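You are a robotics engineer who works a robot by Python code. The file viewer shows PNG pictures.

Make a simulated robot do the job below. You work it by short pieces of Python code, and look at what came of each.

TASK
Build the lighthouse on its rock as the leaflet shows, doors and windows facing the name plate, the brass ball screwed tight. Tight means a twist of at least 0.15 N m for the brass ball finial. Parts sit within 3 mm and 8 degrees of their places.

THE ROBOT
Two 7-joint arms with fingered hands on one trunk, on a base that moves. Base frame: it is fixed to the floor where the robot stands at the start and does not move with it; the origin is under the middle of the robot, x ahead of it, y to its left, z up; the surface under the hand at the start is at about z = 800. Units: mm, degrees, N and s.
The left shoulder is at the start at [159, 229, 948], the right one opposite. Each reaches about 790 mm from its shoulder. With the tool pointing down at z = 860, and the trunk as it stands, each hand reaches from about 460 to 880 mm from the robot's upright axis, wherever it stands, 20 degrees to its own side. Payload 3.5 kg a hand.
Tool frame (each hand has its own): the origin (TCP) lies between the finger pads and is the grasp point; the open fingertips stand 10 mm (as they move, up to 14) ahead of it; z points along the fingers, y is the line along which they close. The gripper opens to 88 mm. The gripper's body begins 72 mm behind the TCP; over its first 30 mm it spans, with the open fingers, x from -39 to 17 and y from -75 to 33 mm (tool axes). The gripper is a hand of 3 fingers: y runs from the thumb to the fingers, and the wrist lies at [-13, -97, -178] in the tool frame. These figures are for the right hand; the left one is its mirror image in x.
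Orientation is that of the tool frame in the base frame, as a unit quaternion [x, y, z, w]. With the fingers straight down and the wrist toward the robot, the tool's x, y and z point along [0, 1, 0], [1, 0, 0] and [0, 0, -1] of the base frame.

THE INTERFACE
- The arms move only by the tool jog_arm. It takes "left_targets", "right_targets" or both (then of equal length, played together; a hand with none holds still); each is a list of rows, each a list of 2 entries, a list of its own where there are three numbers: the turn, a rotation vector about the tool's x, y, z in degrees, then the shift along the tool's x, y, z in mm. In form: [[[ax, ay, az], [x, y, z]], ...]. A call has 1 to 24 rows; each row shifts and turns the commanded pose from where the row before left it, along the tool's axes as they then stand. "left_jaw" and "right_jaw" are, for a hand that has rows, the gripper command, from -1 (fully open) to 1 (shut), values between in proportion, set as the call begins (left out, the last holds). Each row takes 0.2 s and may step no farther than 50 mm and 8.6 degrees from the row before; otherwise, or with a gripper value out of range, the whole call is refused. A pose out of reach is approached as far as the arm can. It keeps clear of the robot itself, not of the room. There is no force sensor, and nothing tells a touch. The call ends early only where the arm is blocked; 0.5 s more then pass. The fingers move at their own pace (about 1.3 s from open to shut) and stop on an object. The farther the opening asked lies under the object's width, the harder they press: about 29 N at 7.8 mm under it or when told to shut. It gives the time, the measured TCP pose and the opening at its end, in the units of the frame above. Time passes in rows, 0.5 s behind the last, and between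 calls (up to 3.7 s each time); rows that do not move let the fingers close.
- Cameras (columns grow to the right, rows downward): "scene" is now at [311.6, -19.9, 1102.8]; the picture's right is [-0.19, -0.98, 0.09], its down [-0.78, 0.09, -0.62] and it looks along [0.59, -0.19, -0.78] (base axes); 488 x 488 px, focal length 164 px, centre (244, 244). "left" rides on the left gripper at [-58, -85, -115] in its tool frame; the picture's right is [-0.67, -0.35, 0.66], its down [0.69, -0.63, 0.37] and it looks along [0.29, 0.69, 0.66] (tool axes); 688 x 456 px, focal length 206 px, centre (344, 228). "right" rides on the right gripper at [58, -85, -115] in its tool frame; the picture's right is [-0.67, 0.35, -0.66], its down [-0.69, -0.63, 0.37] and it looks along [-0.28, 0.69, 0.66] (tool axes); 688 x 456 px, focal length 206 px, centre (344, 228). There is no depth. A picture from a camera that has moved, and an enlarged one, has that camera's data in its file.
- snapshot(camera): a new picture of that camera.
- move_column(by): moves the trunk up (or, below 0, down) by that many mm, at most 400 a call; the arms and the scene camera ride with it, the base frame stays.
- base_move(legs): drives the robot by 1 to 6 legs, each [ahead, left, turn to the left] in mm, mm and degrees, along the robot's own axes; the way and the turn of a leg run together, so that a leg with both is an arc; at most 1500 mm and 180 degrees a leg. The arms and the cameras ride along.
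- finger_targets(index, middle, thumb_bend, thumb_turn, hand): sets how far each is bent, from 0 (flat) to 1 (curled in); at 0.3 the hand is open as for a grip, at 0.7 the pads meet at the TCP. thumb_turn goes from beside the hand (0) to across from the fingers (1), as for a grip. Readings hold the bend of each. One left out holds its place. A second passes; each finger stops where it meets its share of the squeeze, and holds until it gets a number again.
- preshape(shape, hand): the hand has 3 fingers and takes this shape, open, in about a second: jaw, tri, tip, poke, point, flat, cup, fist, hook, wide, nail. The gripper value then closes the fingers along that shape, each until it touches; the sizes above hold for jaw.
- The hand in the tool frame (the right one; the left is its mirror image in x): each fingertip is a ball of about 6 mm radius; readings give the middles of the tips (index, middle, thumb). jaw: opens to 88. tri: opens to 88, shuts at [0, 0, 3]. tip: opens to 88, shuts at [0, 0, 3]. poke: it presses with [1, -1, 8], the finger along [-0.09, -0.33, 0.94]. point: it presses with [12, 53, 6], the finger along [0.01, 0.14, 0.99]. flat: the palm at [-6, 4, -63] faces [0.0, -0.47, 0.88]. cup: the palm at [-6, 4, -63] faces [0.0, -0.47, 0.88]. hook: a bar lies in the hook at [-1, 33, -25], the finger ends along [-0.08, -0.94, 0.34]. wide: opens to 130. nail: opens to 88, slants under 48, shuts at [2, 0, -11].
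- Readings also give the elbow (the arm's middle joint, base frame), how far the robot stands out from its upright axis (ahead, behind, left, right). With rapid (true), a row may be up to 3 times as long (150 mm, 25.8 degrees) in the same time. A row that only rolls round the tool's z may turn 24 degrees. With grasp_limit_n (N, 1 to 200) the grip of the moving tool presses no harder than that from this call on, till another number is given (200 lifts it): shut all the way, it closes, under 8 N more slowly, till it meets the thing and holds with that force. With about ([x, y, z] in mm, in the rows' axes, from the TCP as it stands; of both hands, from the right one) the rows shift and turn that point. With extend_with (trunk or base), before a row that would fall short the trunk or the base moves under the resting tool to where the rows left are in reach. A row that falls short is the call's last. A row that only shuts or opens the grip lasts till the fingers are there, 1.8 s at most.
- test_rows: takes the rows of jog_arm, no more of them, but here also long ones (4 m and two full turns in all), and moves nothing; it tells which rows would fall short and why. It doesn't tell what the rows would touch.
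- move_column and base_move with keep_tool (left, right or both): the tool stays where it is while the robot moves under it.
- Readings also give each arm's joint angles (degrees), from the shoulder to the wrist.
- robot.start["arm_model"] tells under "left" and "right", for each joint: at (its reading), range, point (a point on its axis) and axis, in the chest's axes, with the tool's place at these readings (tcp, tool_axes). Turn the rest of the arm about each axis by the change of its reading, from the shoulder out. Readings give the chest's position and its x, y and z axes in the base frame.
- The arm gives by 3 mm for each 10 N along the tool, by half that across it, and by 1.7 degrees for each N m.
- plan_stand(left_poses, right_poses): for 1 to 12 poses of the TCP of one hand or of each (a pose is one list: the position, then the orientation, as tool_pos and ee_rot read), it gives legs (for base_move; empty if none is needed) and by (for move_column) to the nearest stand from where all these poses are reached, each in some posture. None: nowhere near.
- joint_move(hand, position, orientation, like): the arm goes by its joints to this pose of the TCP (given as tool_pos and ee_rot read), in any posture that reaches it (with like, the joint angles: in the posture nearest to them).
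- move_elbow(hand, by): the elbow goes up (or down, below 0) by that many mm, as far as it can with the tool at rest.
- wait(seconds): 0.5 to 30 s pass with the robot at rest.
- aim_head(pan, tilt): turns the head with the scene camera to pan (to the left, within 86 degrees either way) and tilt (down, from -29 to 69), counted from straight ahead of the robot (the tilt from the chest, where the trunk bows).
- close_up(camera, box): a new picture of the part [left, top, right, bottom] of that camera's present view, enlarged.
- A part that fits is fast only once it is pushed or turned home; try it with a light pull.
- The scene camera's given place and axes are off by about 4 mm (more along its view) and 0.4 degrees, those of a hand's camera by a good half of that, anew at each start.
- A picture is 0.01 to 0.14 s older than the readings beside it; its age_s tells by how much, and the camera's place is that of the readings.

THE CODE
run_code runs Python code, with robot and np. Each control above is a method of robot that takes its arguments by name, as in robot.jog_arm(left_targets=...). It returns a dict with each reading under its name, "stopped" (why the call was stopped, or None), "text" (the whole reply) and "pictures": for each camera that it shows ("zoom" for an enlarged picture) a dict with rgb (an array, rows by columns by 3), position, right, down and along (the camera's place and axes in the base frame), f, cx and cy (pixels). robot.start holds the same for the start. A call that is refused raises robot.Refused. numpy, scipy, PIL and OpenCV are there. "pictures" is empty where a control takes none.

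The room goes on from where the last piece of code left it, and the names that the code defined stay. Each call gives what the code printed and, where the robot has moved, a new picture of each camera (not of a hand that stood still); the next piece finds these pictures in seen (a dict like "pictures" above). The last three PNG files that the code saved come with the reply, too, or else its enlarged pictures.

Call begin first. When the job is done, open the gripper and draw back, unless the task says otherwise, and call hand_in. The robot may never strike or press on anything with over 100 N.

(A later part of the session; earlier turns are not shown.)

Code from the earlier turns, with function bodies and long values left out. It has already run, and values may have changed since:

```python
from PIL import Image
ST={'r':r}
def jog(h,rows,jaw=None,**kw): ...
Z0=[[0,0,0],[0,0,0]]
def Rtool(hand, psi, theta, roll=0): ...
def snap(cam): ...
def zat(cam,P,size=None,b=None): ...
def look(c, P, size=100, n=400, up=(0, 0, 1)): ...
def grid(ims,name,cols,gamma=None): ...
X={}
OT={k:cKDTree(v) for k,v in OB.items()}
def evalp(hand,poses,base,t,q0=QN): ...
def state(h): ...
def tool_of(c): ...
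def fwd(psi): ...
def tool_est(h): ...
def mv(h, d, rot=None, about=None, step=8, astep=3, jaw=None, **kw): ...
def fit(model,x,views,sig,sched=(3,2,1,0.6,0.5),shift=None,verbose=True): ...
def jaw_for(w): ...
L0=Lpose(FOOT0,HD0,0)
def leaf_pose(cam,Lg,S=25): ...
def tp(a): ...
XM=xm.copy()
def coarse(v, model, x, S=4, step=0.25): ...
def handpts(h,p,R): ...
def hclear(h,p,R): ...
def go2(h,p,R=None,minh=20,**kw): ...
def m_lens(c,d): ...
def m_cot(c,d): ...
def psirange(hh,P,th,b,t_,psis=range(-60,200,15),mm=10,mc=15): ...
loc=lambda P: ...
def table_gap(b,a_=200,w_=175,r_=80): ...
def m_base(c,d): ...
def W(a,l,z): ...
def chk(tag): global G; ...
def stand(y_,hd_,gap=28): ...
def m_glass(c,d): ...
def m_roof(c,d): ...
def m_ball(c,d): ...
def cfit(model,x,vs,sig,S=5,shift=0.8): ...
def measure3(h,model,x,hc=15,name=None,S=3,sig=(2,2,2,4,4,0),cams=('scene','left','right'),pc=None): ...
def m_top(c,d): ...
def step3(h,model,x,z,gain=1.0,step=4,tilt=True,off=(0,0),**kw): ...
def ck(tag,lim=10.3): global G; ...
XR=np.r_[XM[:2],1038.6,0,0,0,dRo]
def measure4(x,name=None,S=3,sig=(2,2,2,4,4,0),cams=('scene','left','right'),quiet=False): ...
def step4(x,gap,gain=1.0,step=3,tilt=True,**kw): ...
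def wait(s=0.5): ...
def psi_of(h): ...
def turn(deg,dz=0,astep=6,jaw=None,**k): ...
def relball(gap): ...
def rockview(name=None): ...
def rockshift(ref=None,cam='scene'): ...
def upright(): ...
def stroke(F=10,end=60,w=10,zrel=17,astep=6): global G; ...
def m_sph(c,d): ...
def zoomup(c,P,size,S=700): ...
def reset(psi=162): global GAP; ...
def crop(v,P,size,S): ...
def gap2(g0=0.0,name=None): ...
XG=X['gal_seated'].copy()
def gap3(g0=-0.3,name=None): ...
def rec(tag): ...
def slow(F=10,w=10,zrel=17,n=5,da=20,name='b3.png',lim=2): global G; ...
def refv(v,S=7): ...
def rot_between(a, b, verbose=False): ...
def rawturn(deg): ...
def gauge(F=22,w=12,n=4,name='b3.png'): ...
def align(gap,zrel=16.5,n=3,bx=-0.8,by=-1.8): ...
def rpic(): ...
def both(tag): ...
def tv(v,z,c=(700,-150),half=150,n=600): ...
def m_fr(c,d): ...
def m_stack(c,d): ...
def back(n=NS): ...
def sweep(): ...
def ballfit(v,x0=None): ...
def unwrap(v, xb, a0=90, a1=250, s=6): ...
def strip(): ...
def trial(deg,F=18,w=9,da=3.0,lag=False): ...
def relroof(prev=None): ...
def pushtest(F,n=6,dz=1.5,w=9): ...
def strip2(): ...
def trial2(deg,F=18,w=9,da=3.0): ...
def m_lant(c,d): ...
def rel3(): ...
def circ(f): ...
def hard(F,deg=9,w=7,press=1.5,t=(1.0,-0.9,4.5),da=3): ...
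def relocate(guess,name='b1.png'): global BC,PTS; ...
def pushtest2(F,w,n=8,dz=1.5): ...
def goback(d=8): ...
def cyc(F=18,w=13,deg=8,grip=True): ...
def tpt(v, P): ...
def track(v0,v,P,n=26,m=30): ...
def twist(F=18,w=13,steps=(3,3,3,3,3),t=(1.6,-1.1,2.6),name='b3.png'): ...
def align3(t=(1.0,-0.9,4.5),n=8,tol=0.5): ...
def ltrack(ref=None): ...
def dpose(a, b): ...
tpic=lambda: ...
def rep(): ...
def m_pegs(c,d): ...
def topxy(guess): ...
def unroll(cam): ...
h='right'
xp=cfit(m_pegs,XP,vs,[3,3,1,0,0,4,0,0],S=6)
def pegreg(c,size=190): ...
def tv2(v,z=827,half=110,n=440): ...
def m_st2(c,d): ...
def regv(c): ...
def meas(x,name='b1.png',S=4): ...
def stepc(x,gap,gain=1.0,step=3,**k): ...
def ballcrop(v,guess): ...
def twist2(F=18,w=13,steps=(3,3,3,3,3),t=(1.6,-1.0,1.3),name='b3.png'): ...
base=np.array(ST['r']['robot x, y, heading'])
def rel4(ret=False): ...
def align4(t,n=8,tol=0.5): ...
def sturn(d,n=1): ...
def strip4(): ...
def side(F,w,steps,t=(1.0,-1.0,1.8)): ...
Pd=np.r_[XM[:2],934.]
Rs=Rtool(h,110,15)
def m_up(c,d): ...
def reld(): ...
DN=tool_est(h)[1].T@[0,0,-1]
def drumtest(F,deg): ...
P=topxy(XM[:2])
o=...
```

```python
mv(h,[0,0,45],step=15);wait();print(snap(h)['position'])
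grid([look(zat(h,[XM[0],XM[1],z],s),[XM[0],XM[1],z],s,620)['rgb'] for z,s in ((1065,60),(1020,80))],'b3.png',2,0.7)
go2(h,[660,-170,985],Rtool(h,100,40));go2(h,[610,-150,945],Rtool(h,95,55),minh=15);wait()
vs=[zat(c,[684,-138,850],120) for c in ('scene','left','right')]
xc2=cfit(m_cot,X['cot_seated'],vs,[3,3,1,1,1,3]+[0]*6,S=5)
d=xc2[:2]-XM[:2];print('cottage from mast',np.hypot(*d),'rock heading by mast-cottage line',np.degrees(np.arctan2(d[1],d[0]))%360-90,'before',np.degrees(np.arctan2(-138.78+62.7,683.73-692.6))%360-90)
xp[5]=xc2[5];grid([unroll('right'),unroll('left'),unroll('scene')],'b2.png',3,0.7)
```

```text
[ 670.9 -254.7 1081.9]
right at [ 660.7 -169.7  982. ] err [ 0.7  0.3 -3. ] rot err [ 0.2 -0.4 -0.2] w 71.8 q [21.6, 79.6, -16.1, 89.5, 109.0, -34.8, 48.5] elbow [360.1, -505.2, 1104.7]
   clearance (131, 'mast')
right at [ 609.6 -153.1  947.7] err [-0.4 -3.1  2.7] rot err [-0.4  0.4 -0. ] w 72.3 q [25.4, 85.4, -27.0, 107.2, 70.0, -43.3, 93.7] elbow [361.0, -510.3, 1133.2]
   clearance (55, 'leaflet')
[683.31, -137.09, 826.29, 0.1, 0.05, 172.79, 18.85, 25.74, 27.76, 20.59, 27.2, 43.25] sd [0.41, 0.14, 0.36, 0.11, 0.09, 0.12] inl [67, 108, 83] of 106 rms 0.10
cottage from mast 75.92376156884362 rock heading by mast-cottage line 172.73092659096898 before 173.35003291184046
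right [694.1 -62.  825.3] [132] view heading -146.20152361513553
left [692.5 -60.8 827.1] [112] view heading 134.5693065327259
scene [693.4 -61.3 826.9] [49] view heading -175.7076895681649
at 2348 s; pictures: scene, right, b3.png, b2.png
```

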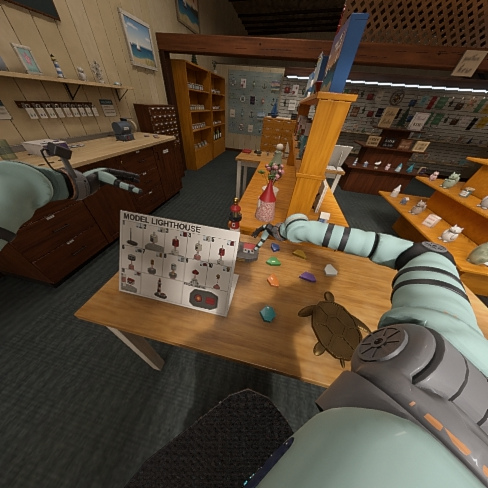

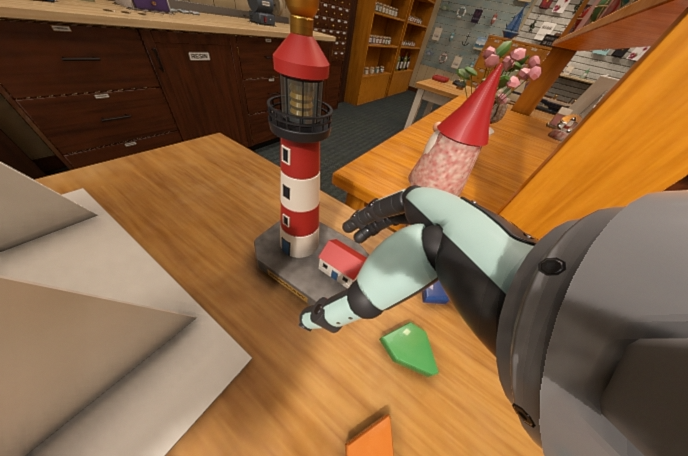

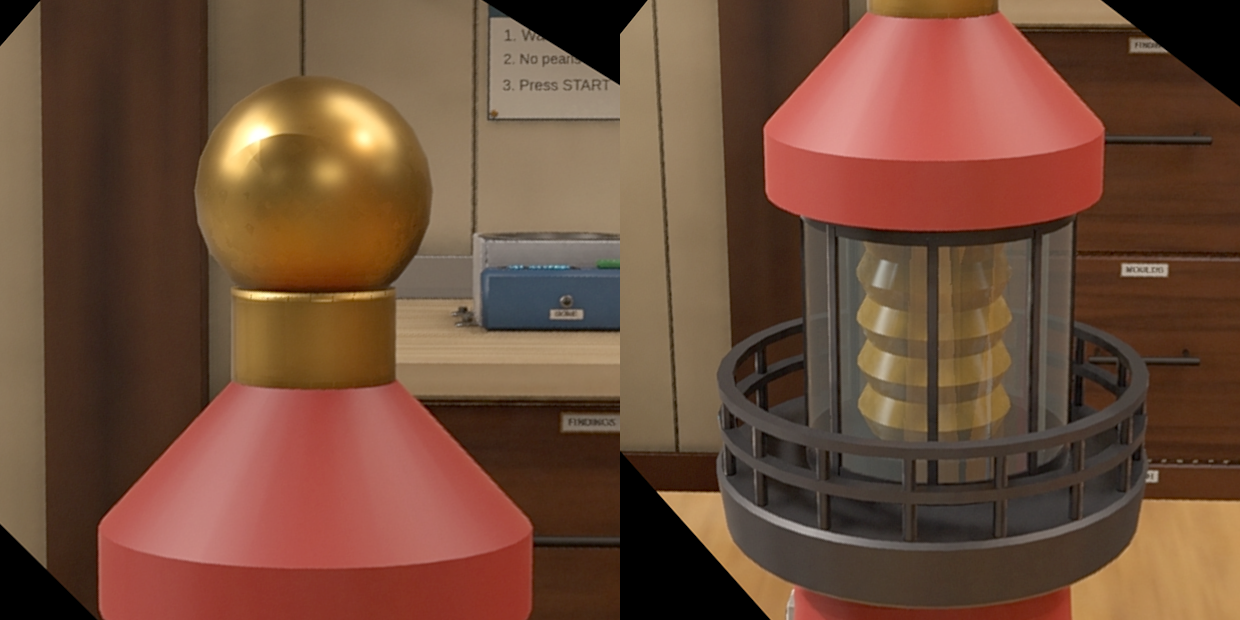

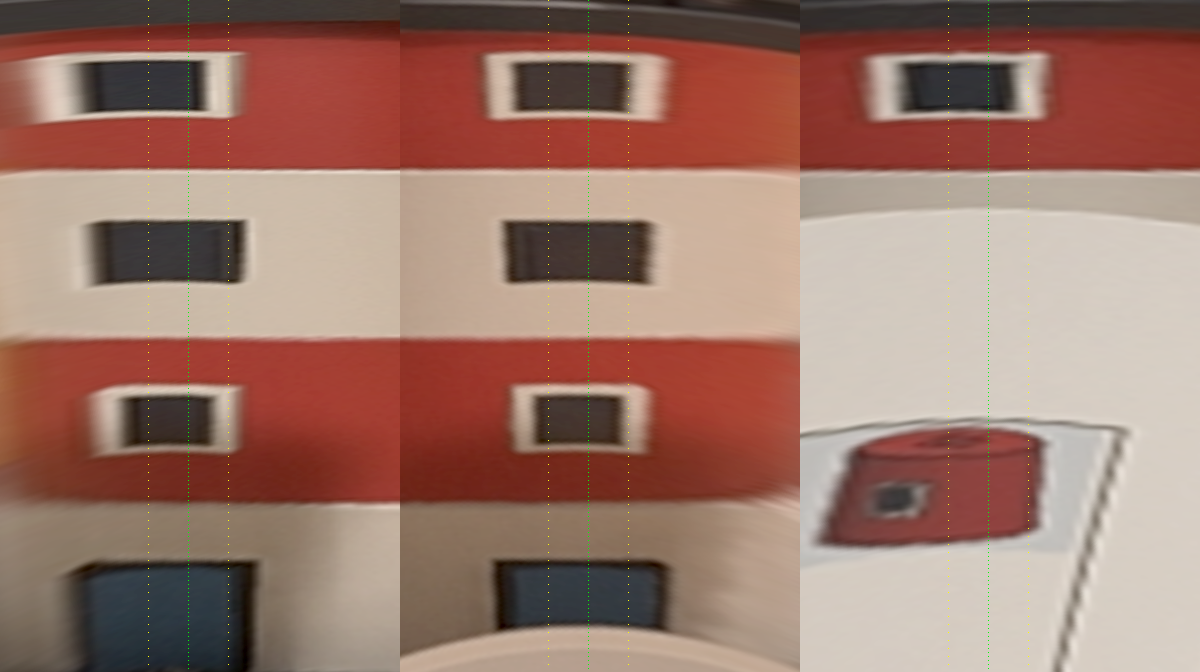

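```python
q0=np.array(ST['r']['right_joint angles']);best=None
for P_,R_ in (([640,-130,1040],Rtool(h,70,85)),([635,-135,1060],Rtool(h,65,85)),([630,-130,1080],Rtool(h,70,88))):
    cam=np.array(P_)+R_@[58,-85,-115];o=evalp(h,[([630,-170,1060],Rtool(h,90,70)),(P_,R_)],base,240,q0);print(P_,cam.round(),round(np.degrees(np.arctan2(*(cam[:2]-XM[:2])[::-1]))%360),o[1][1:3],o[1][0].round(),hclear(h,P_,R_))
go2(h,[625,-175,1060],Rtool(h,90,70));go2(h,[635,-135,1060],Rtool(h,68,85));wait()
v=zat(h,[XM[0],XM[1],915],150);print(v['position']);Image.fromarray(look(v,[XM[0],XM[1],915],150,900)['rgb']).save('b3.png')
```

```text
[640, -130, 1040] [ 576.  -56. 1160.] 177 (43, (75, 'mast')) [  83.   77.  -69.   95.   94. -106.  129.] (48, 'mast')
[635, -135, 1060] [ 578.  -56. 1180.] 177 (37, (87, 'leaflet')) [  92.   78.  -78.   95.   99. -108.  135.] (60, 'mast')
[630, -130, 1080] [ 569.  -50. 1197.] 175 (43, (98, 'leaflet')) [  96.   78.  -79.   95.  102. -109.  129.] (59, 'mast')
right at [ 624.8 -174.  1060.2] err [-0.2  1.   0.2] rot err [ 0.4 -0.1 -0.2] w 72.3 q [46.0, 92.3, -29.2, 107.4, 90.2, -75.7, 97.9] elbow [376.6, -493.2, 1193.5]
   clearance (114, 'leaflet')
right at [ 634.8 -132.8 1057.8] err [-0.2  2.2 -2.2] rot err [ 0.  -0.1  0.4] w 72.3 q [72.7, 73.0, -48.6, 97.1, 97.0, -123.1, 134.4] elbow [430.1, -390.9, 1183.7]
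   clearance (87, 'leaflet')
[ 573.2  -53.  1175. ]
at 2351 s; pictures: scene, right, b3.png
```

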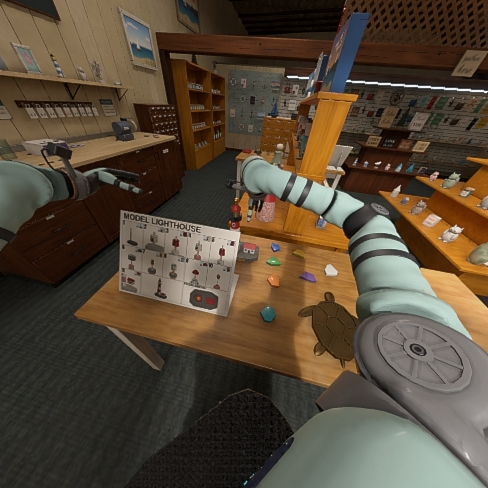

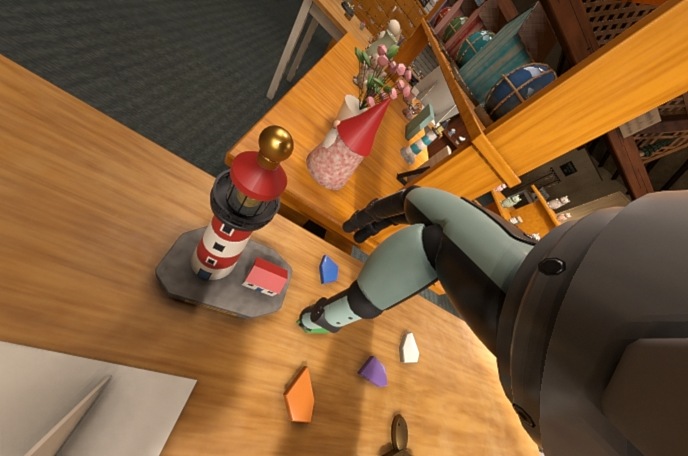

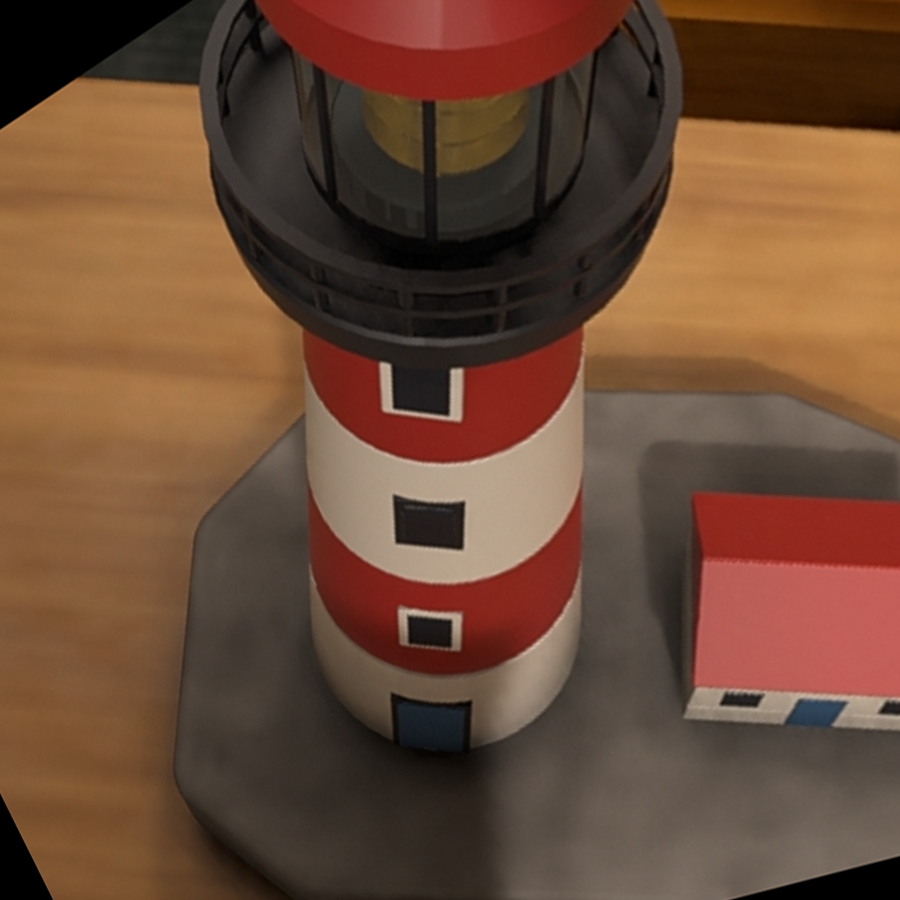

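```python
h='right'
try:
    state()
except Exception as e:
    print('state err',e)
r=go2(h,[625,-175,1060],Rtool(h,90,70))
print(ST['r']['text'][:1500])
```

```text
state err state() missing 1 required positional argument: 'h'
right at [ 624.3 -176.8 1061.8] err [-0.7 -1.8  1.8] rot err [-0.   0.1  0. ] w 72.3 q [46.0, 92.6, -28.9, 107.3, 90.8, -76.2, 97.6] elbow [375.6, -493.4, 1195.5]
   clearance (117, 'leaflet')
time: 2353.0
left_tool_pos: [530.2, 201.1, 1181.3]
left_ee_rot: [0.401, 0.726, -0.271, 0.49]
left_gripper_width: 86.4
left_shape: jaw
left_bend: [0.3, 0.3, 0.3, 0.97]
left_fingertips: [[-5.1, 49.0, 1.5], [9.4, 49.8, 3.3], [0.6, -49.8, 0.7]]
left_joint angles: [82.1, 29.0, -35.6, 64.3, 94.0, -50.7, 73.0]
left_elbow: [88.4, 293.7, 1129.9]
right_tool_pos: [624.3, -176.8, 1061.8]
right_ee_rot: [0.696, 0.696, 0.122, -0.123]
right_gripper_width: 72.3
right_shape: jaw
right_bend: [0.38, 0.37, 0.38, 0.98]
right_fingertips: [[5.1, 40.1, 3.8], [-9.5, 42.5, 4.1], [-0.7, -41.9, 2.7]]
right_joint angles: [46.0, 92.6, -28.9, 107.3, 90.8, -76.2, 97.6]
right_elbow: [375.6, -493.4, 1195.5]
right joints allow a turn about the tool's z of: [60.0, -130.0]
trunk travel left (down, up): [-240.0, 215.0]
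robot x, y, heading: [-52.2, -145.4, 35.3]
stands out: [739.0, 261.0, 360.0, 594.0]
chest position: [-38.1, -140.7, 1162.6]
chest axes: [[0.8127, 0.5687, -0.1273], [-0.5732, 0.8194, 0.0012], [0.105, 0.072, 0.9919]]
head pan, tilt: [-31.9, 35.0]
at 2353 s; pictures: scene, right
```

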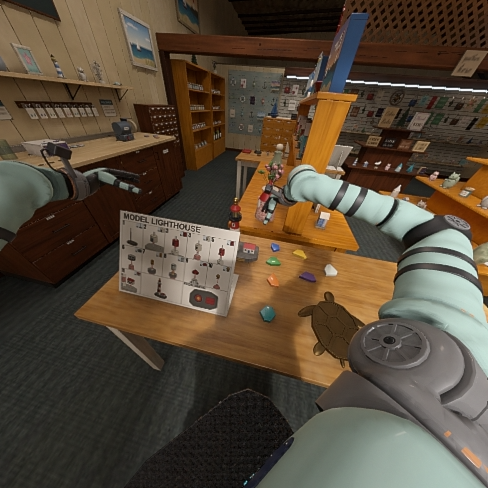

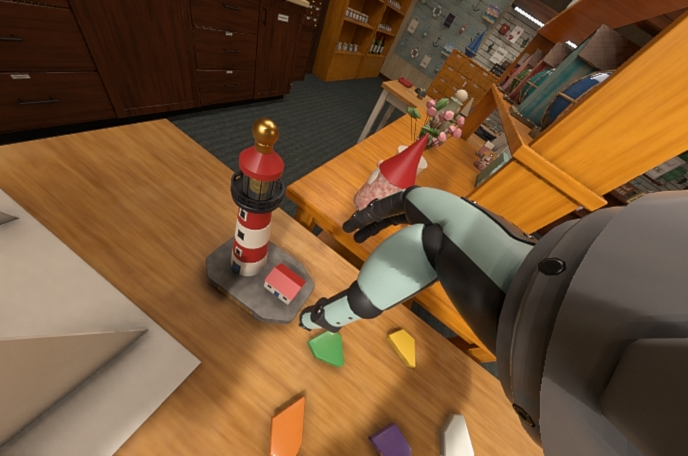

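```python
from PIL import Image
z=robot.close_up(camera='right',box=[170,100,350,340])
Image.fromarray(z['pictures']['zoom']['rgb']).save('final_a.png')
r=go2(h,[600,-280,1060],Rtool(h,90,62))
jog(h,[Z0]*2,-1)
print(ST['r']['text'][:1500])
try:
    print(leaf_pose('scene',L0))
except Exception as e:
    print('leaf err',e)
z=robot.close_up(camera='scene',box=[100,170,380,380])
Image.fromarray(z['pictures']['zoom']['rgb']).save('final_b.png')
Image.fromarray(robot.start['pictures']['scene']['rgb']).resize((976,976),Image.LANCZOS).save('final_c.png')
```

```text
right at [ 600.3 -280.2 1061.1] err [ 0.3 -0.2  1.1] rot err [-0.1  0.1  0. ] w 72.3 q [31.0, 126.7, -43.8, 112.6, 110.6, -23.3, 65.5] elbow [277.0, -518.8, 1327.1]
   clearance (197, 'leaflet')
time: 2355.3
left_tool_pos: [530.1, 200.7, 1181.6]
left_ee_rot: [0.401, 0.725, -0.27, 0.49]
left_gripper_width: 86.4
left_shape: jaw
left_bend: [0.3, 0.3, 0.3, 0.97]
left_fingertips: [[-5.1, 49.0, 1.5], [9.4, 49.8, 3.3], [0.6, -49.8, 0.7]]
left_joint angles: [82.1, 28.9, -35.6, 64.2, 94.0, -50.7, 72.9]
left_elbow: [88.4, 293.7, 1129.9]
right_tool_pos: [600.4, -279.7, 1061.0]
right_ee_rot: [0.687, 0.685, 0.168, -0.171]
right_gripper_width: 87.1
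right_shape: jaw
right_bend: [0.31, 0.3, 0.3, 0.97]
right_fingertips: [[5.6, 47.7, 3.4], [-8.9, 48.5, 4.4], [-0.4, -50.1, 1.5]]
right_joint angles: [31.0, 126.6, -43.7, 112.6, 110.6, -23.6, 65.7]
right_elbow: [277.0, -518.8, 1327.1]
right joints allow a turn about the tool's z of: [100.0, 0.0]
trunk travel left (down, up): [-240.0, 215.0]
robot x, y, heading: [-52.2, -145.4, 35.3]
stands out: [739.0, 261.0, 360.0, 574.0]
chest position: [-40.4, -141.3, 1162.2]
chest axes: [[0.8127, 0.5686, -0.1269], [-0.5731, 0.8195, 0.0013], [0.1047, 0.0716, 0.9919]]
head pan, tilt: [-31.9, 35.0]
leaf err too many indices for array: array is 1-dimensional, but 2 were indexed
at 2355 s; pictures: scene, right, final_a.png, final_b.png, final_c.png
```

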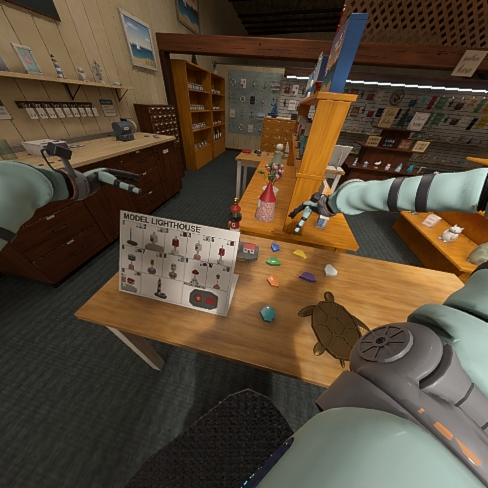

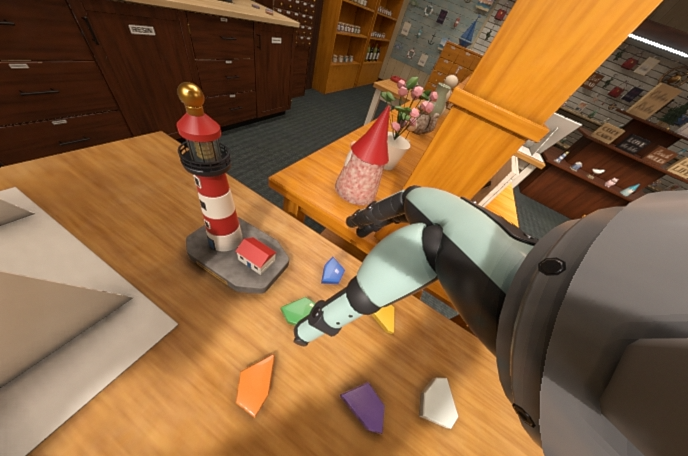

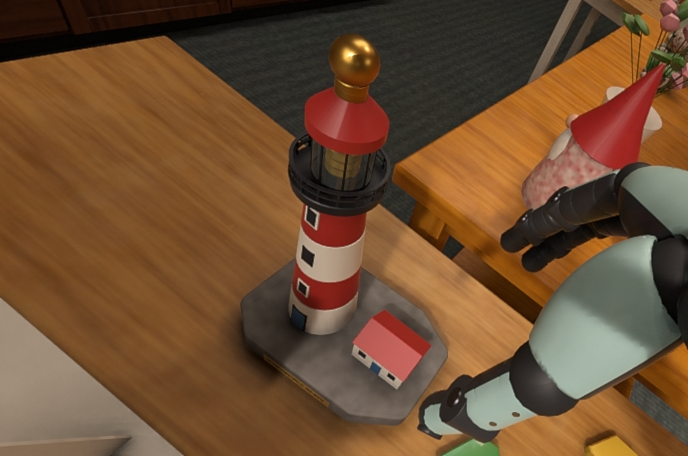

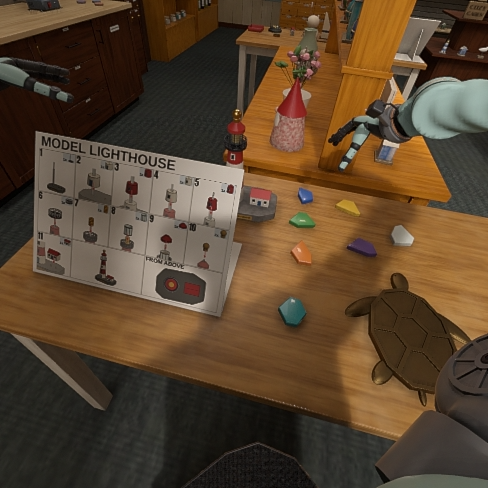

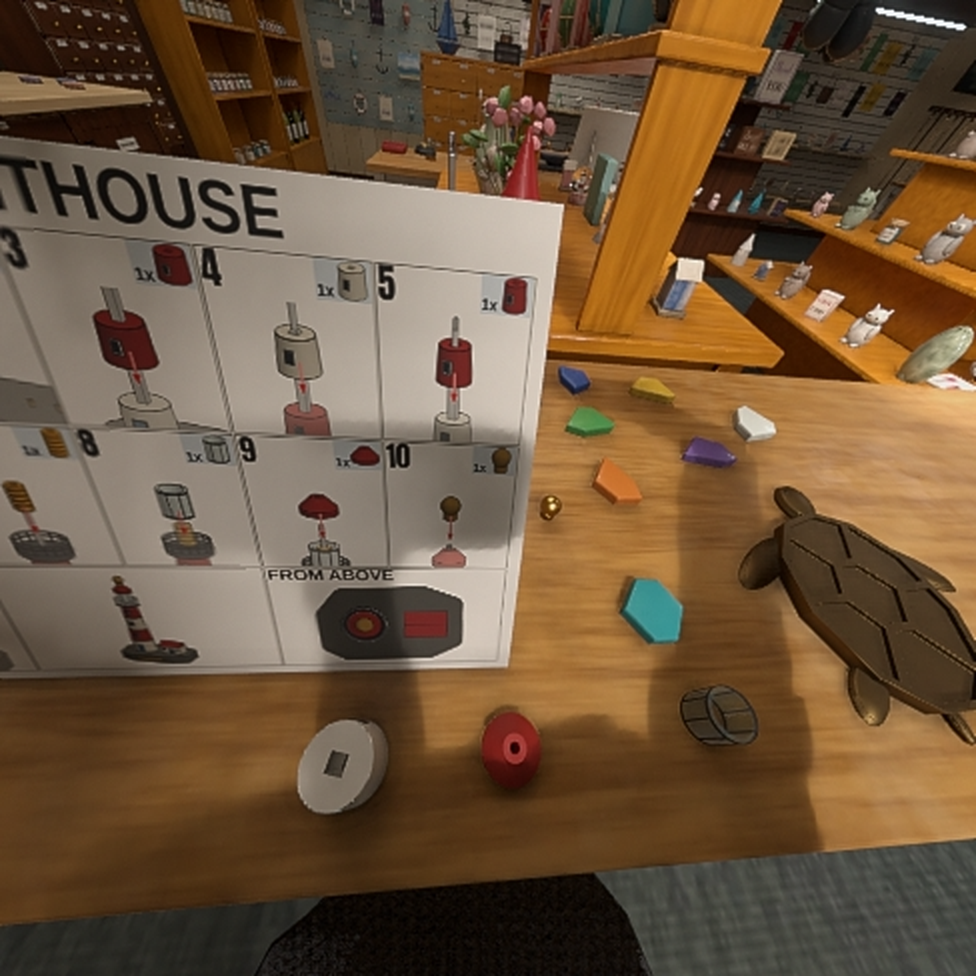

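```python
import cv2, inspect
def _plane(pic,z=803,x0=330,x1=830,y0=-560,y1=330,s=1.0):
    xs=np.arange(x1,x0,-s); ys=np.arange(y1,y0,-s)
    X,Y=np.meshgrid(xs,ys,indexing='ij')
    P=np.stack([X,Y,np.full_like(X,z)],-1)-np.array(pic['position'])
    d=P@np.array(pic['along'])
    u=pic['cx']+pic['f']*(P@np.array(pic['right']))/d
    v=pic['cy']+pic['f']*(P@np.array(pic['down']))/d
    u[d<=0]=-1
    return cv2.remap(np.ascontiguousarray(pic['rgb']),u.astype(np.float32),v.astype(np.float32),cv2.INTER_CUBIC)
a=_plane(robot.start['pictures']['scene']); b=_plane(seen['scene'])
Image.fromarray(np.vstack([a,b])).save('cmp_a.png')
Image.fromarray((0.5*a+0.5*b).astype(np.uint8)).save('cmp_b.png')
print('L0',L0)
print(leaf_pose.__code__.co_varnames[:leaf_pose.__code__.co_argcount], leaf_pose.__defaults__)
```

```text
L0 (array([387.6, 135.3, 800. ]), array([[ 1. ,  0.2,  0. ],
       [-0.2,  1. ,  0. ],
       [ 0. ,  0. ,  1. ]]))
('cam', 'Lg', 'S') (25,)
at 2355 s; pictures: cmp_a.png, cmp_b.png
```

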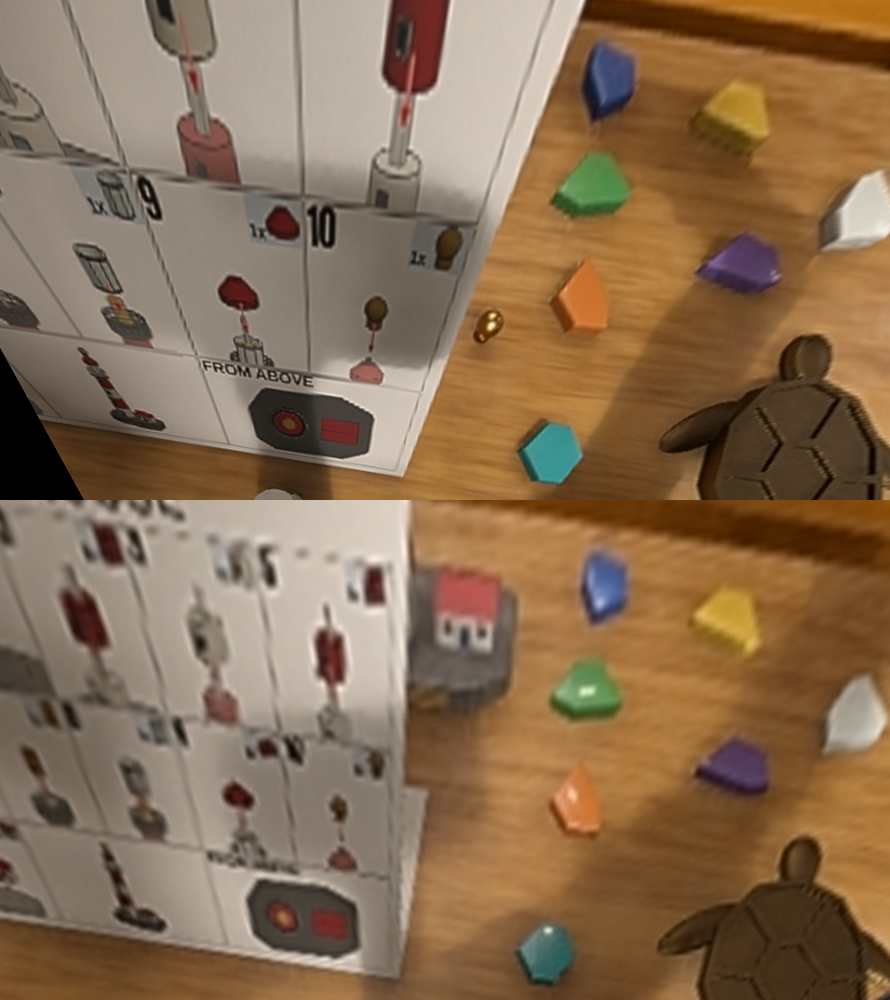

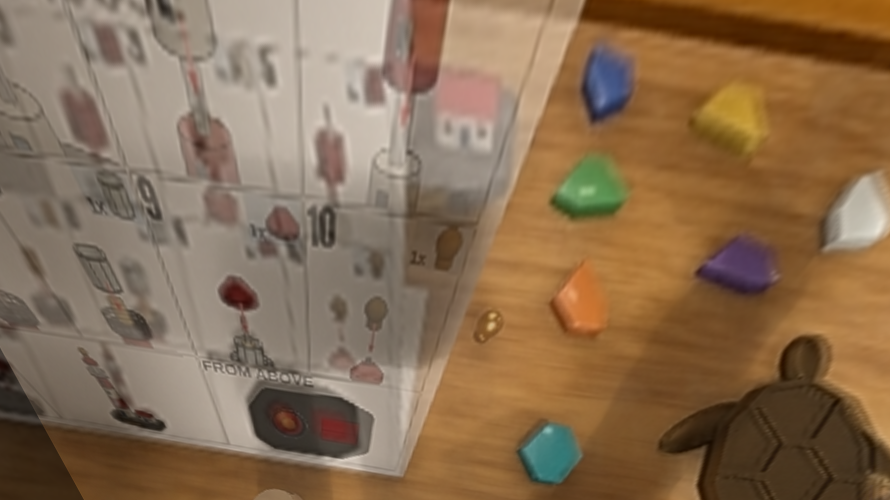

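Request:
hand_in()

```text
Handed in.
```

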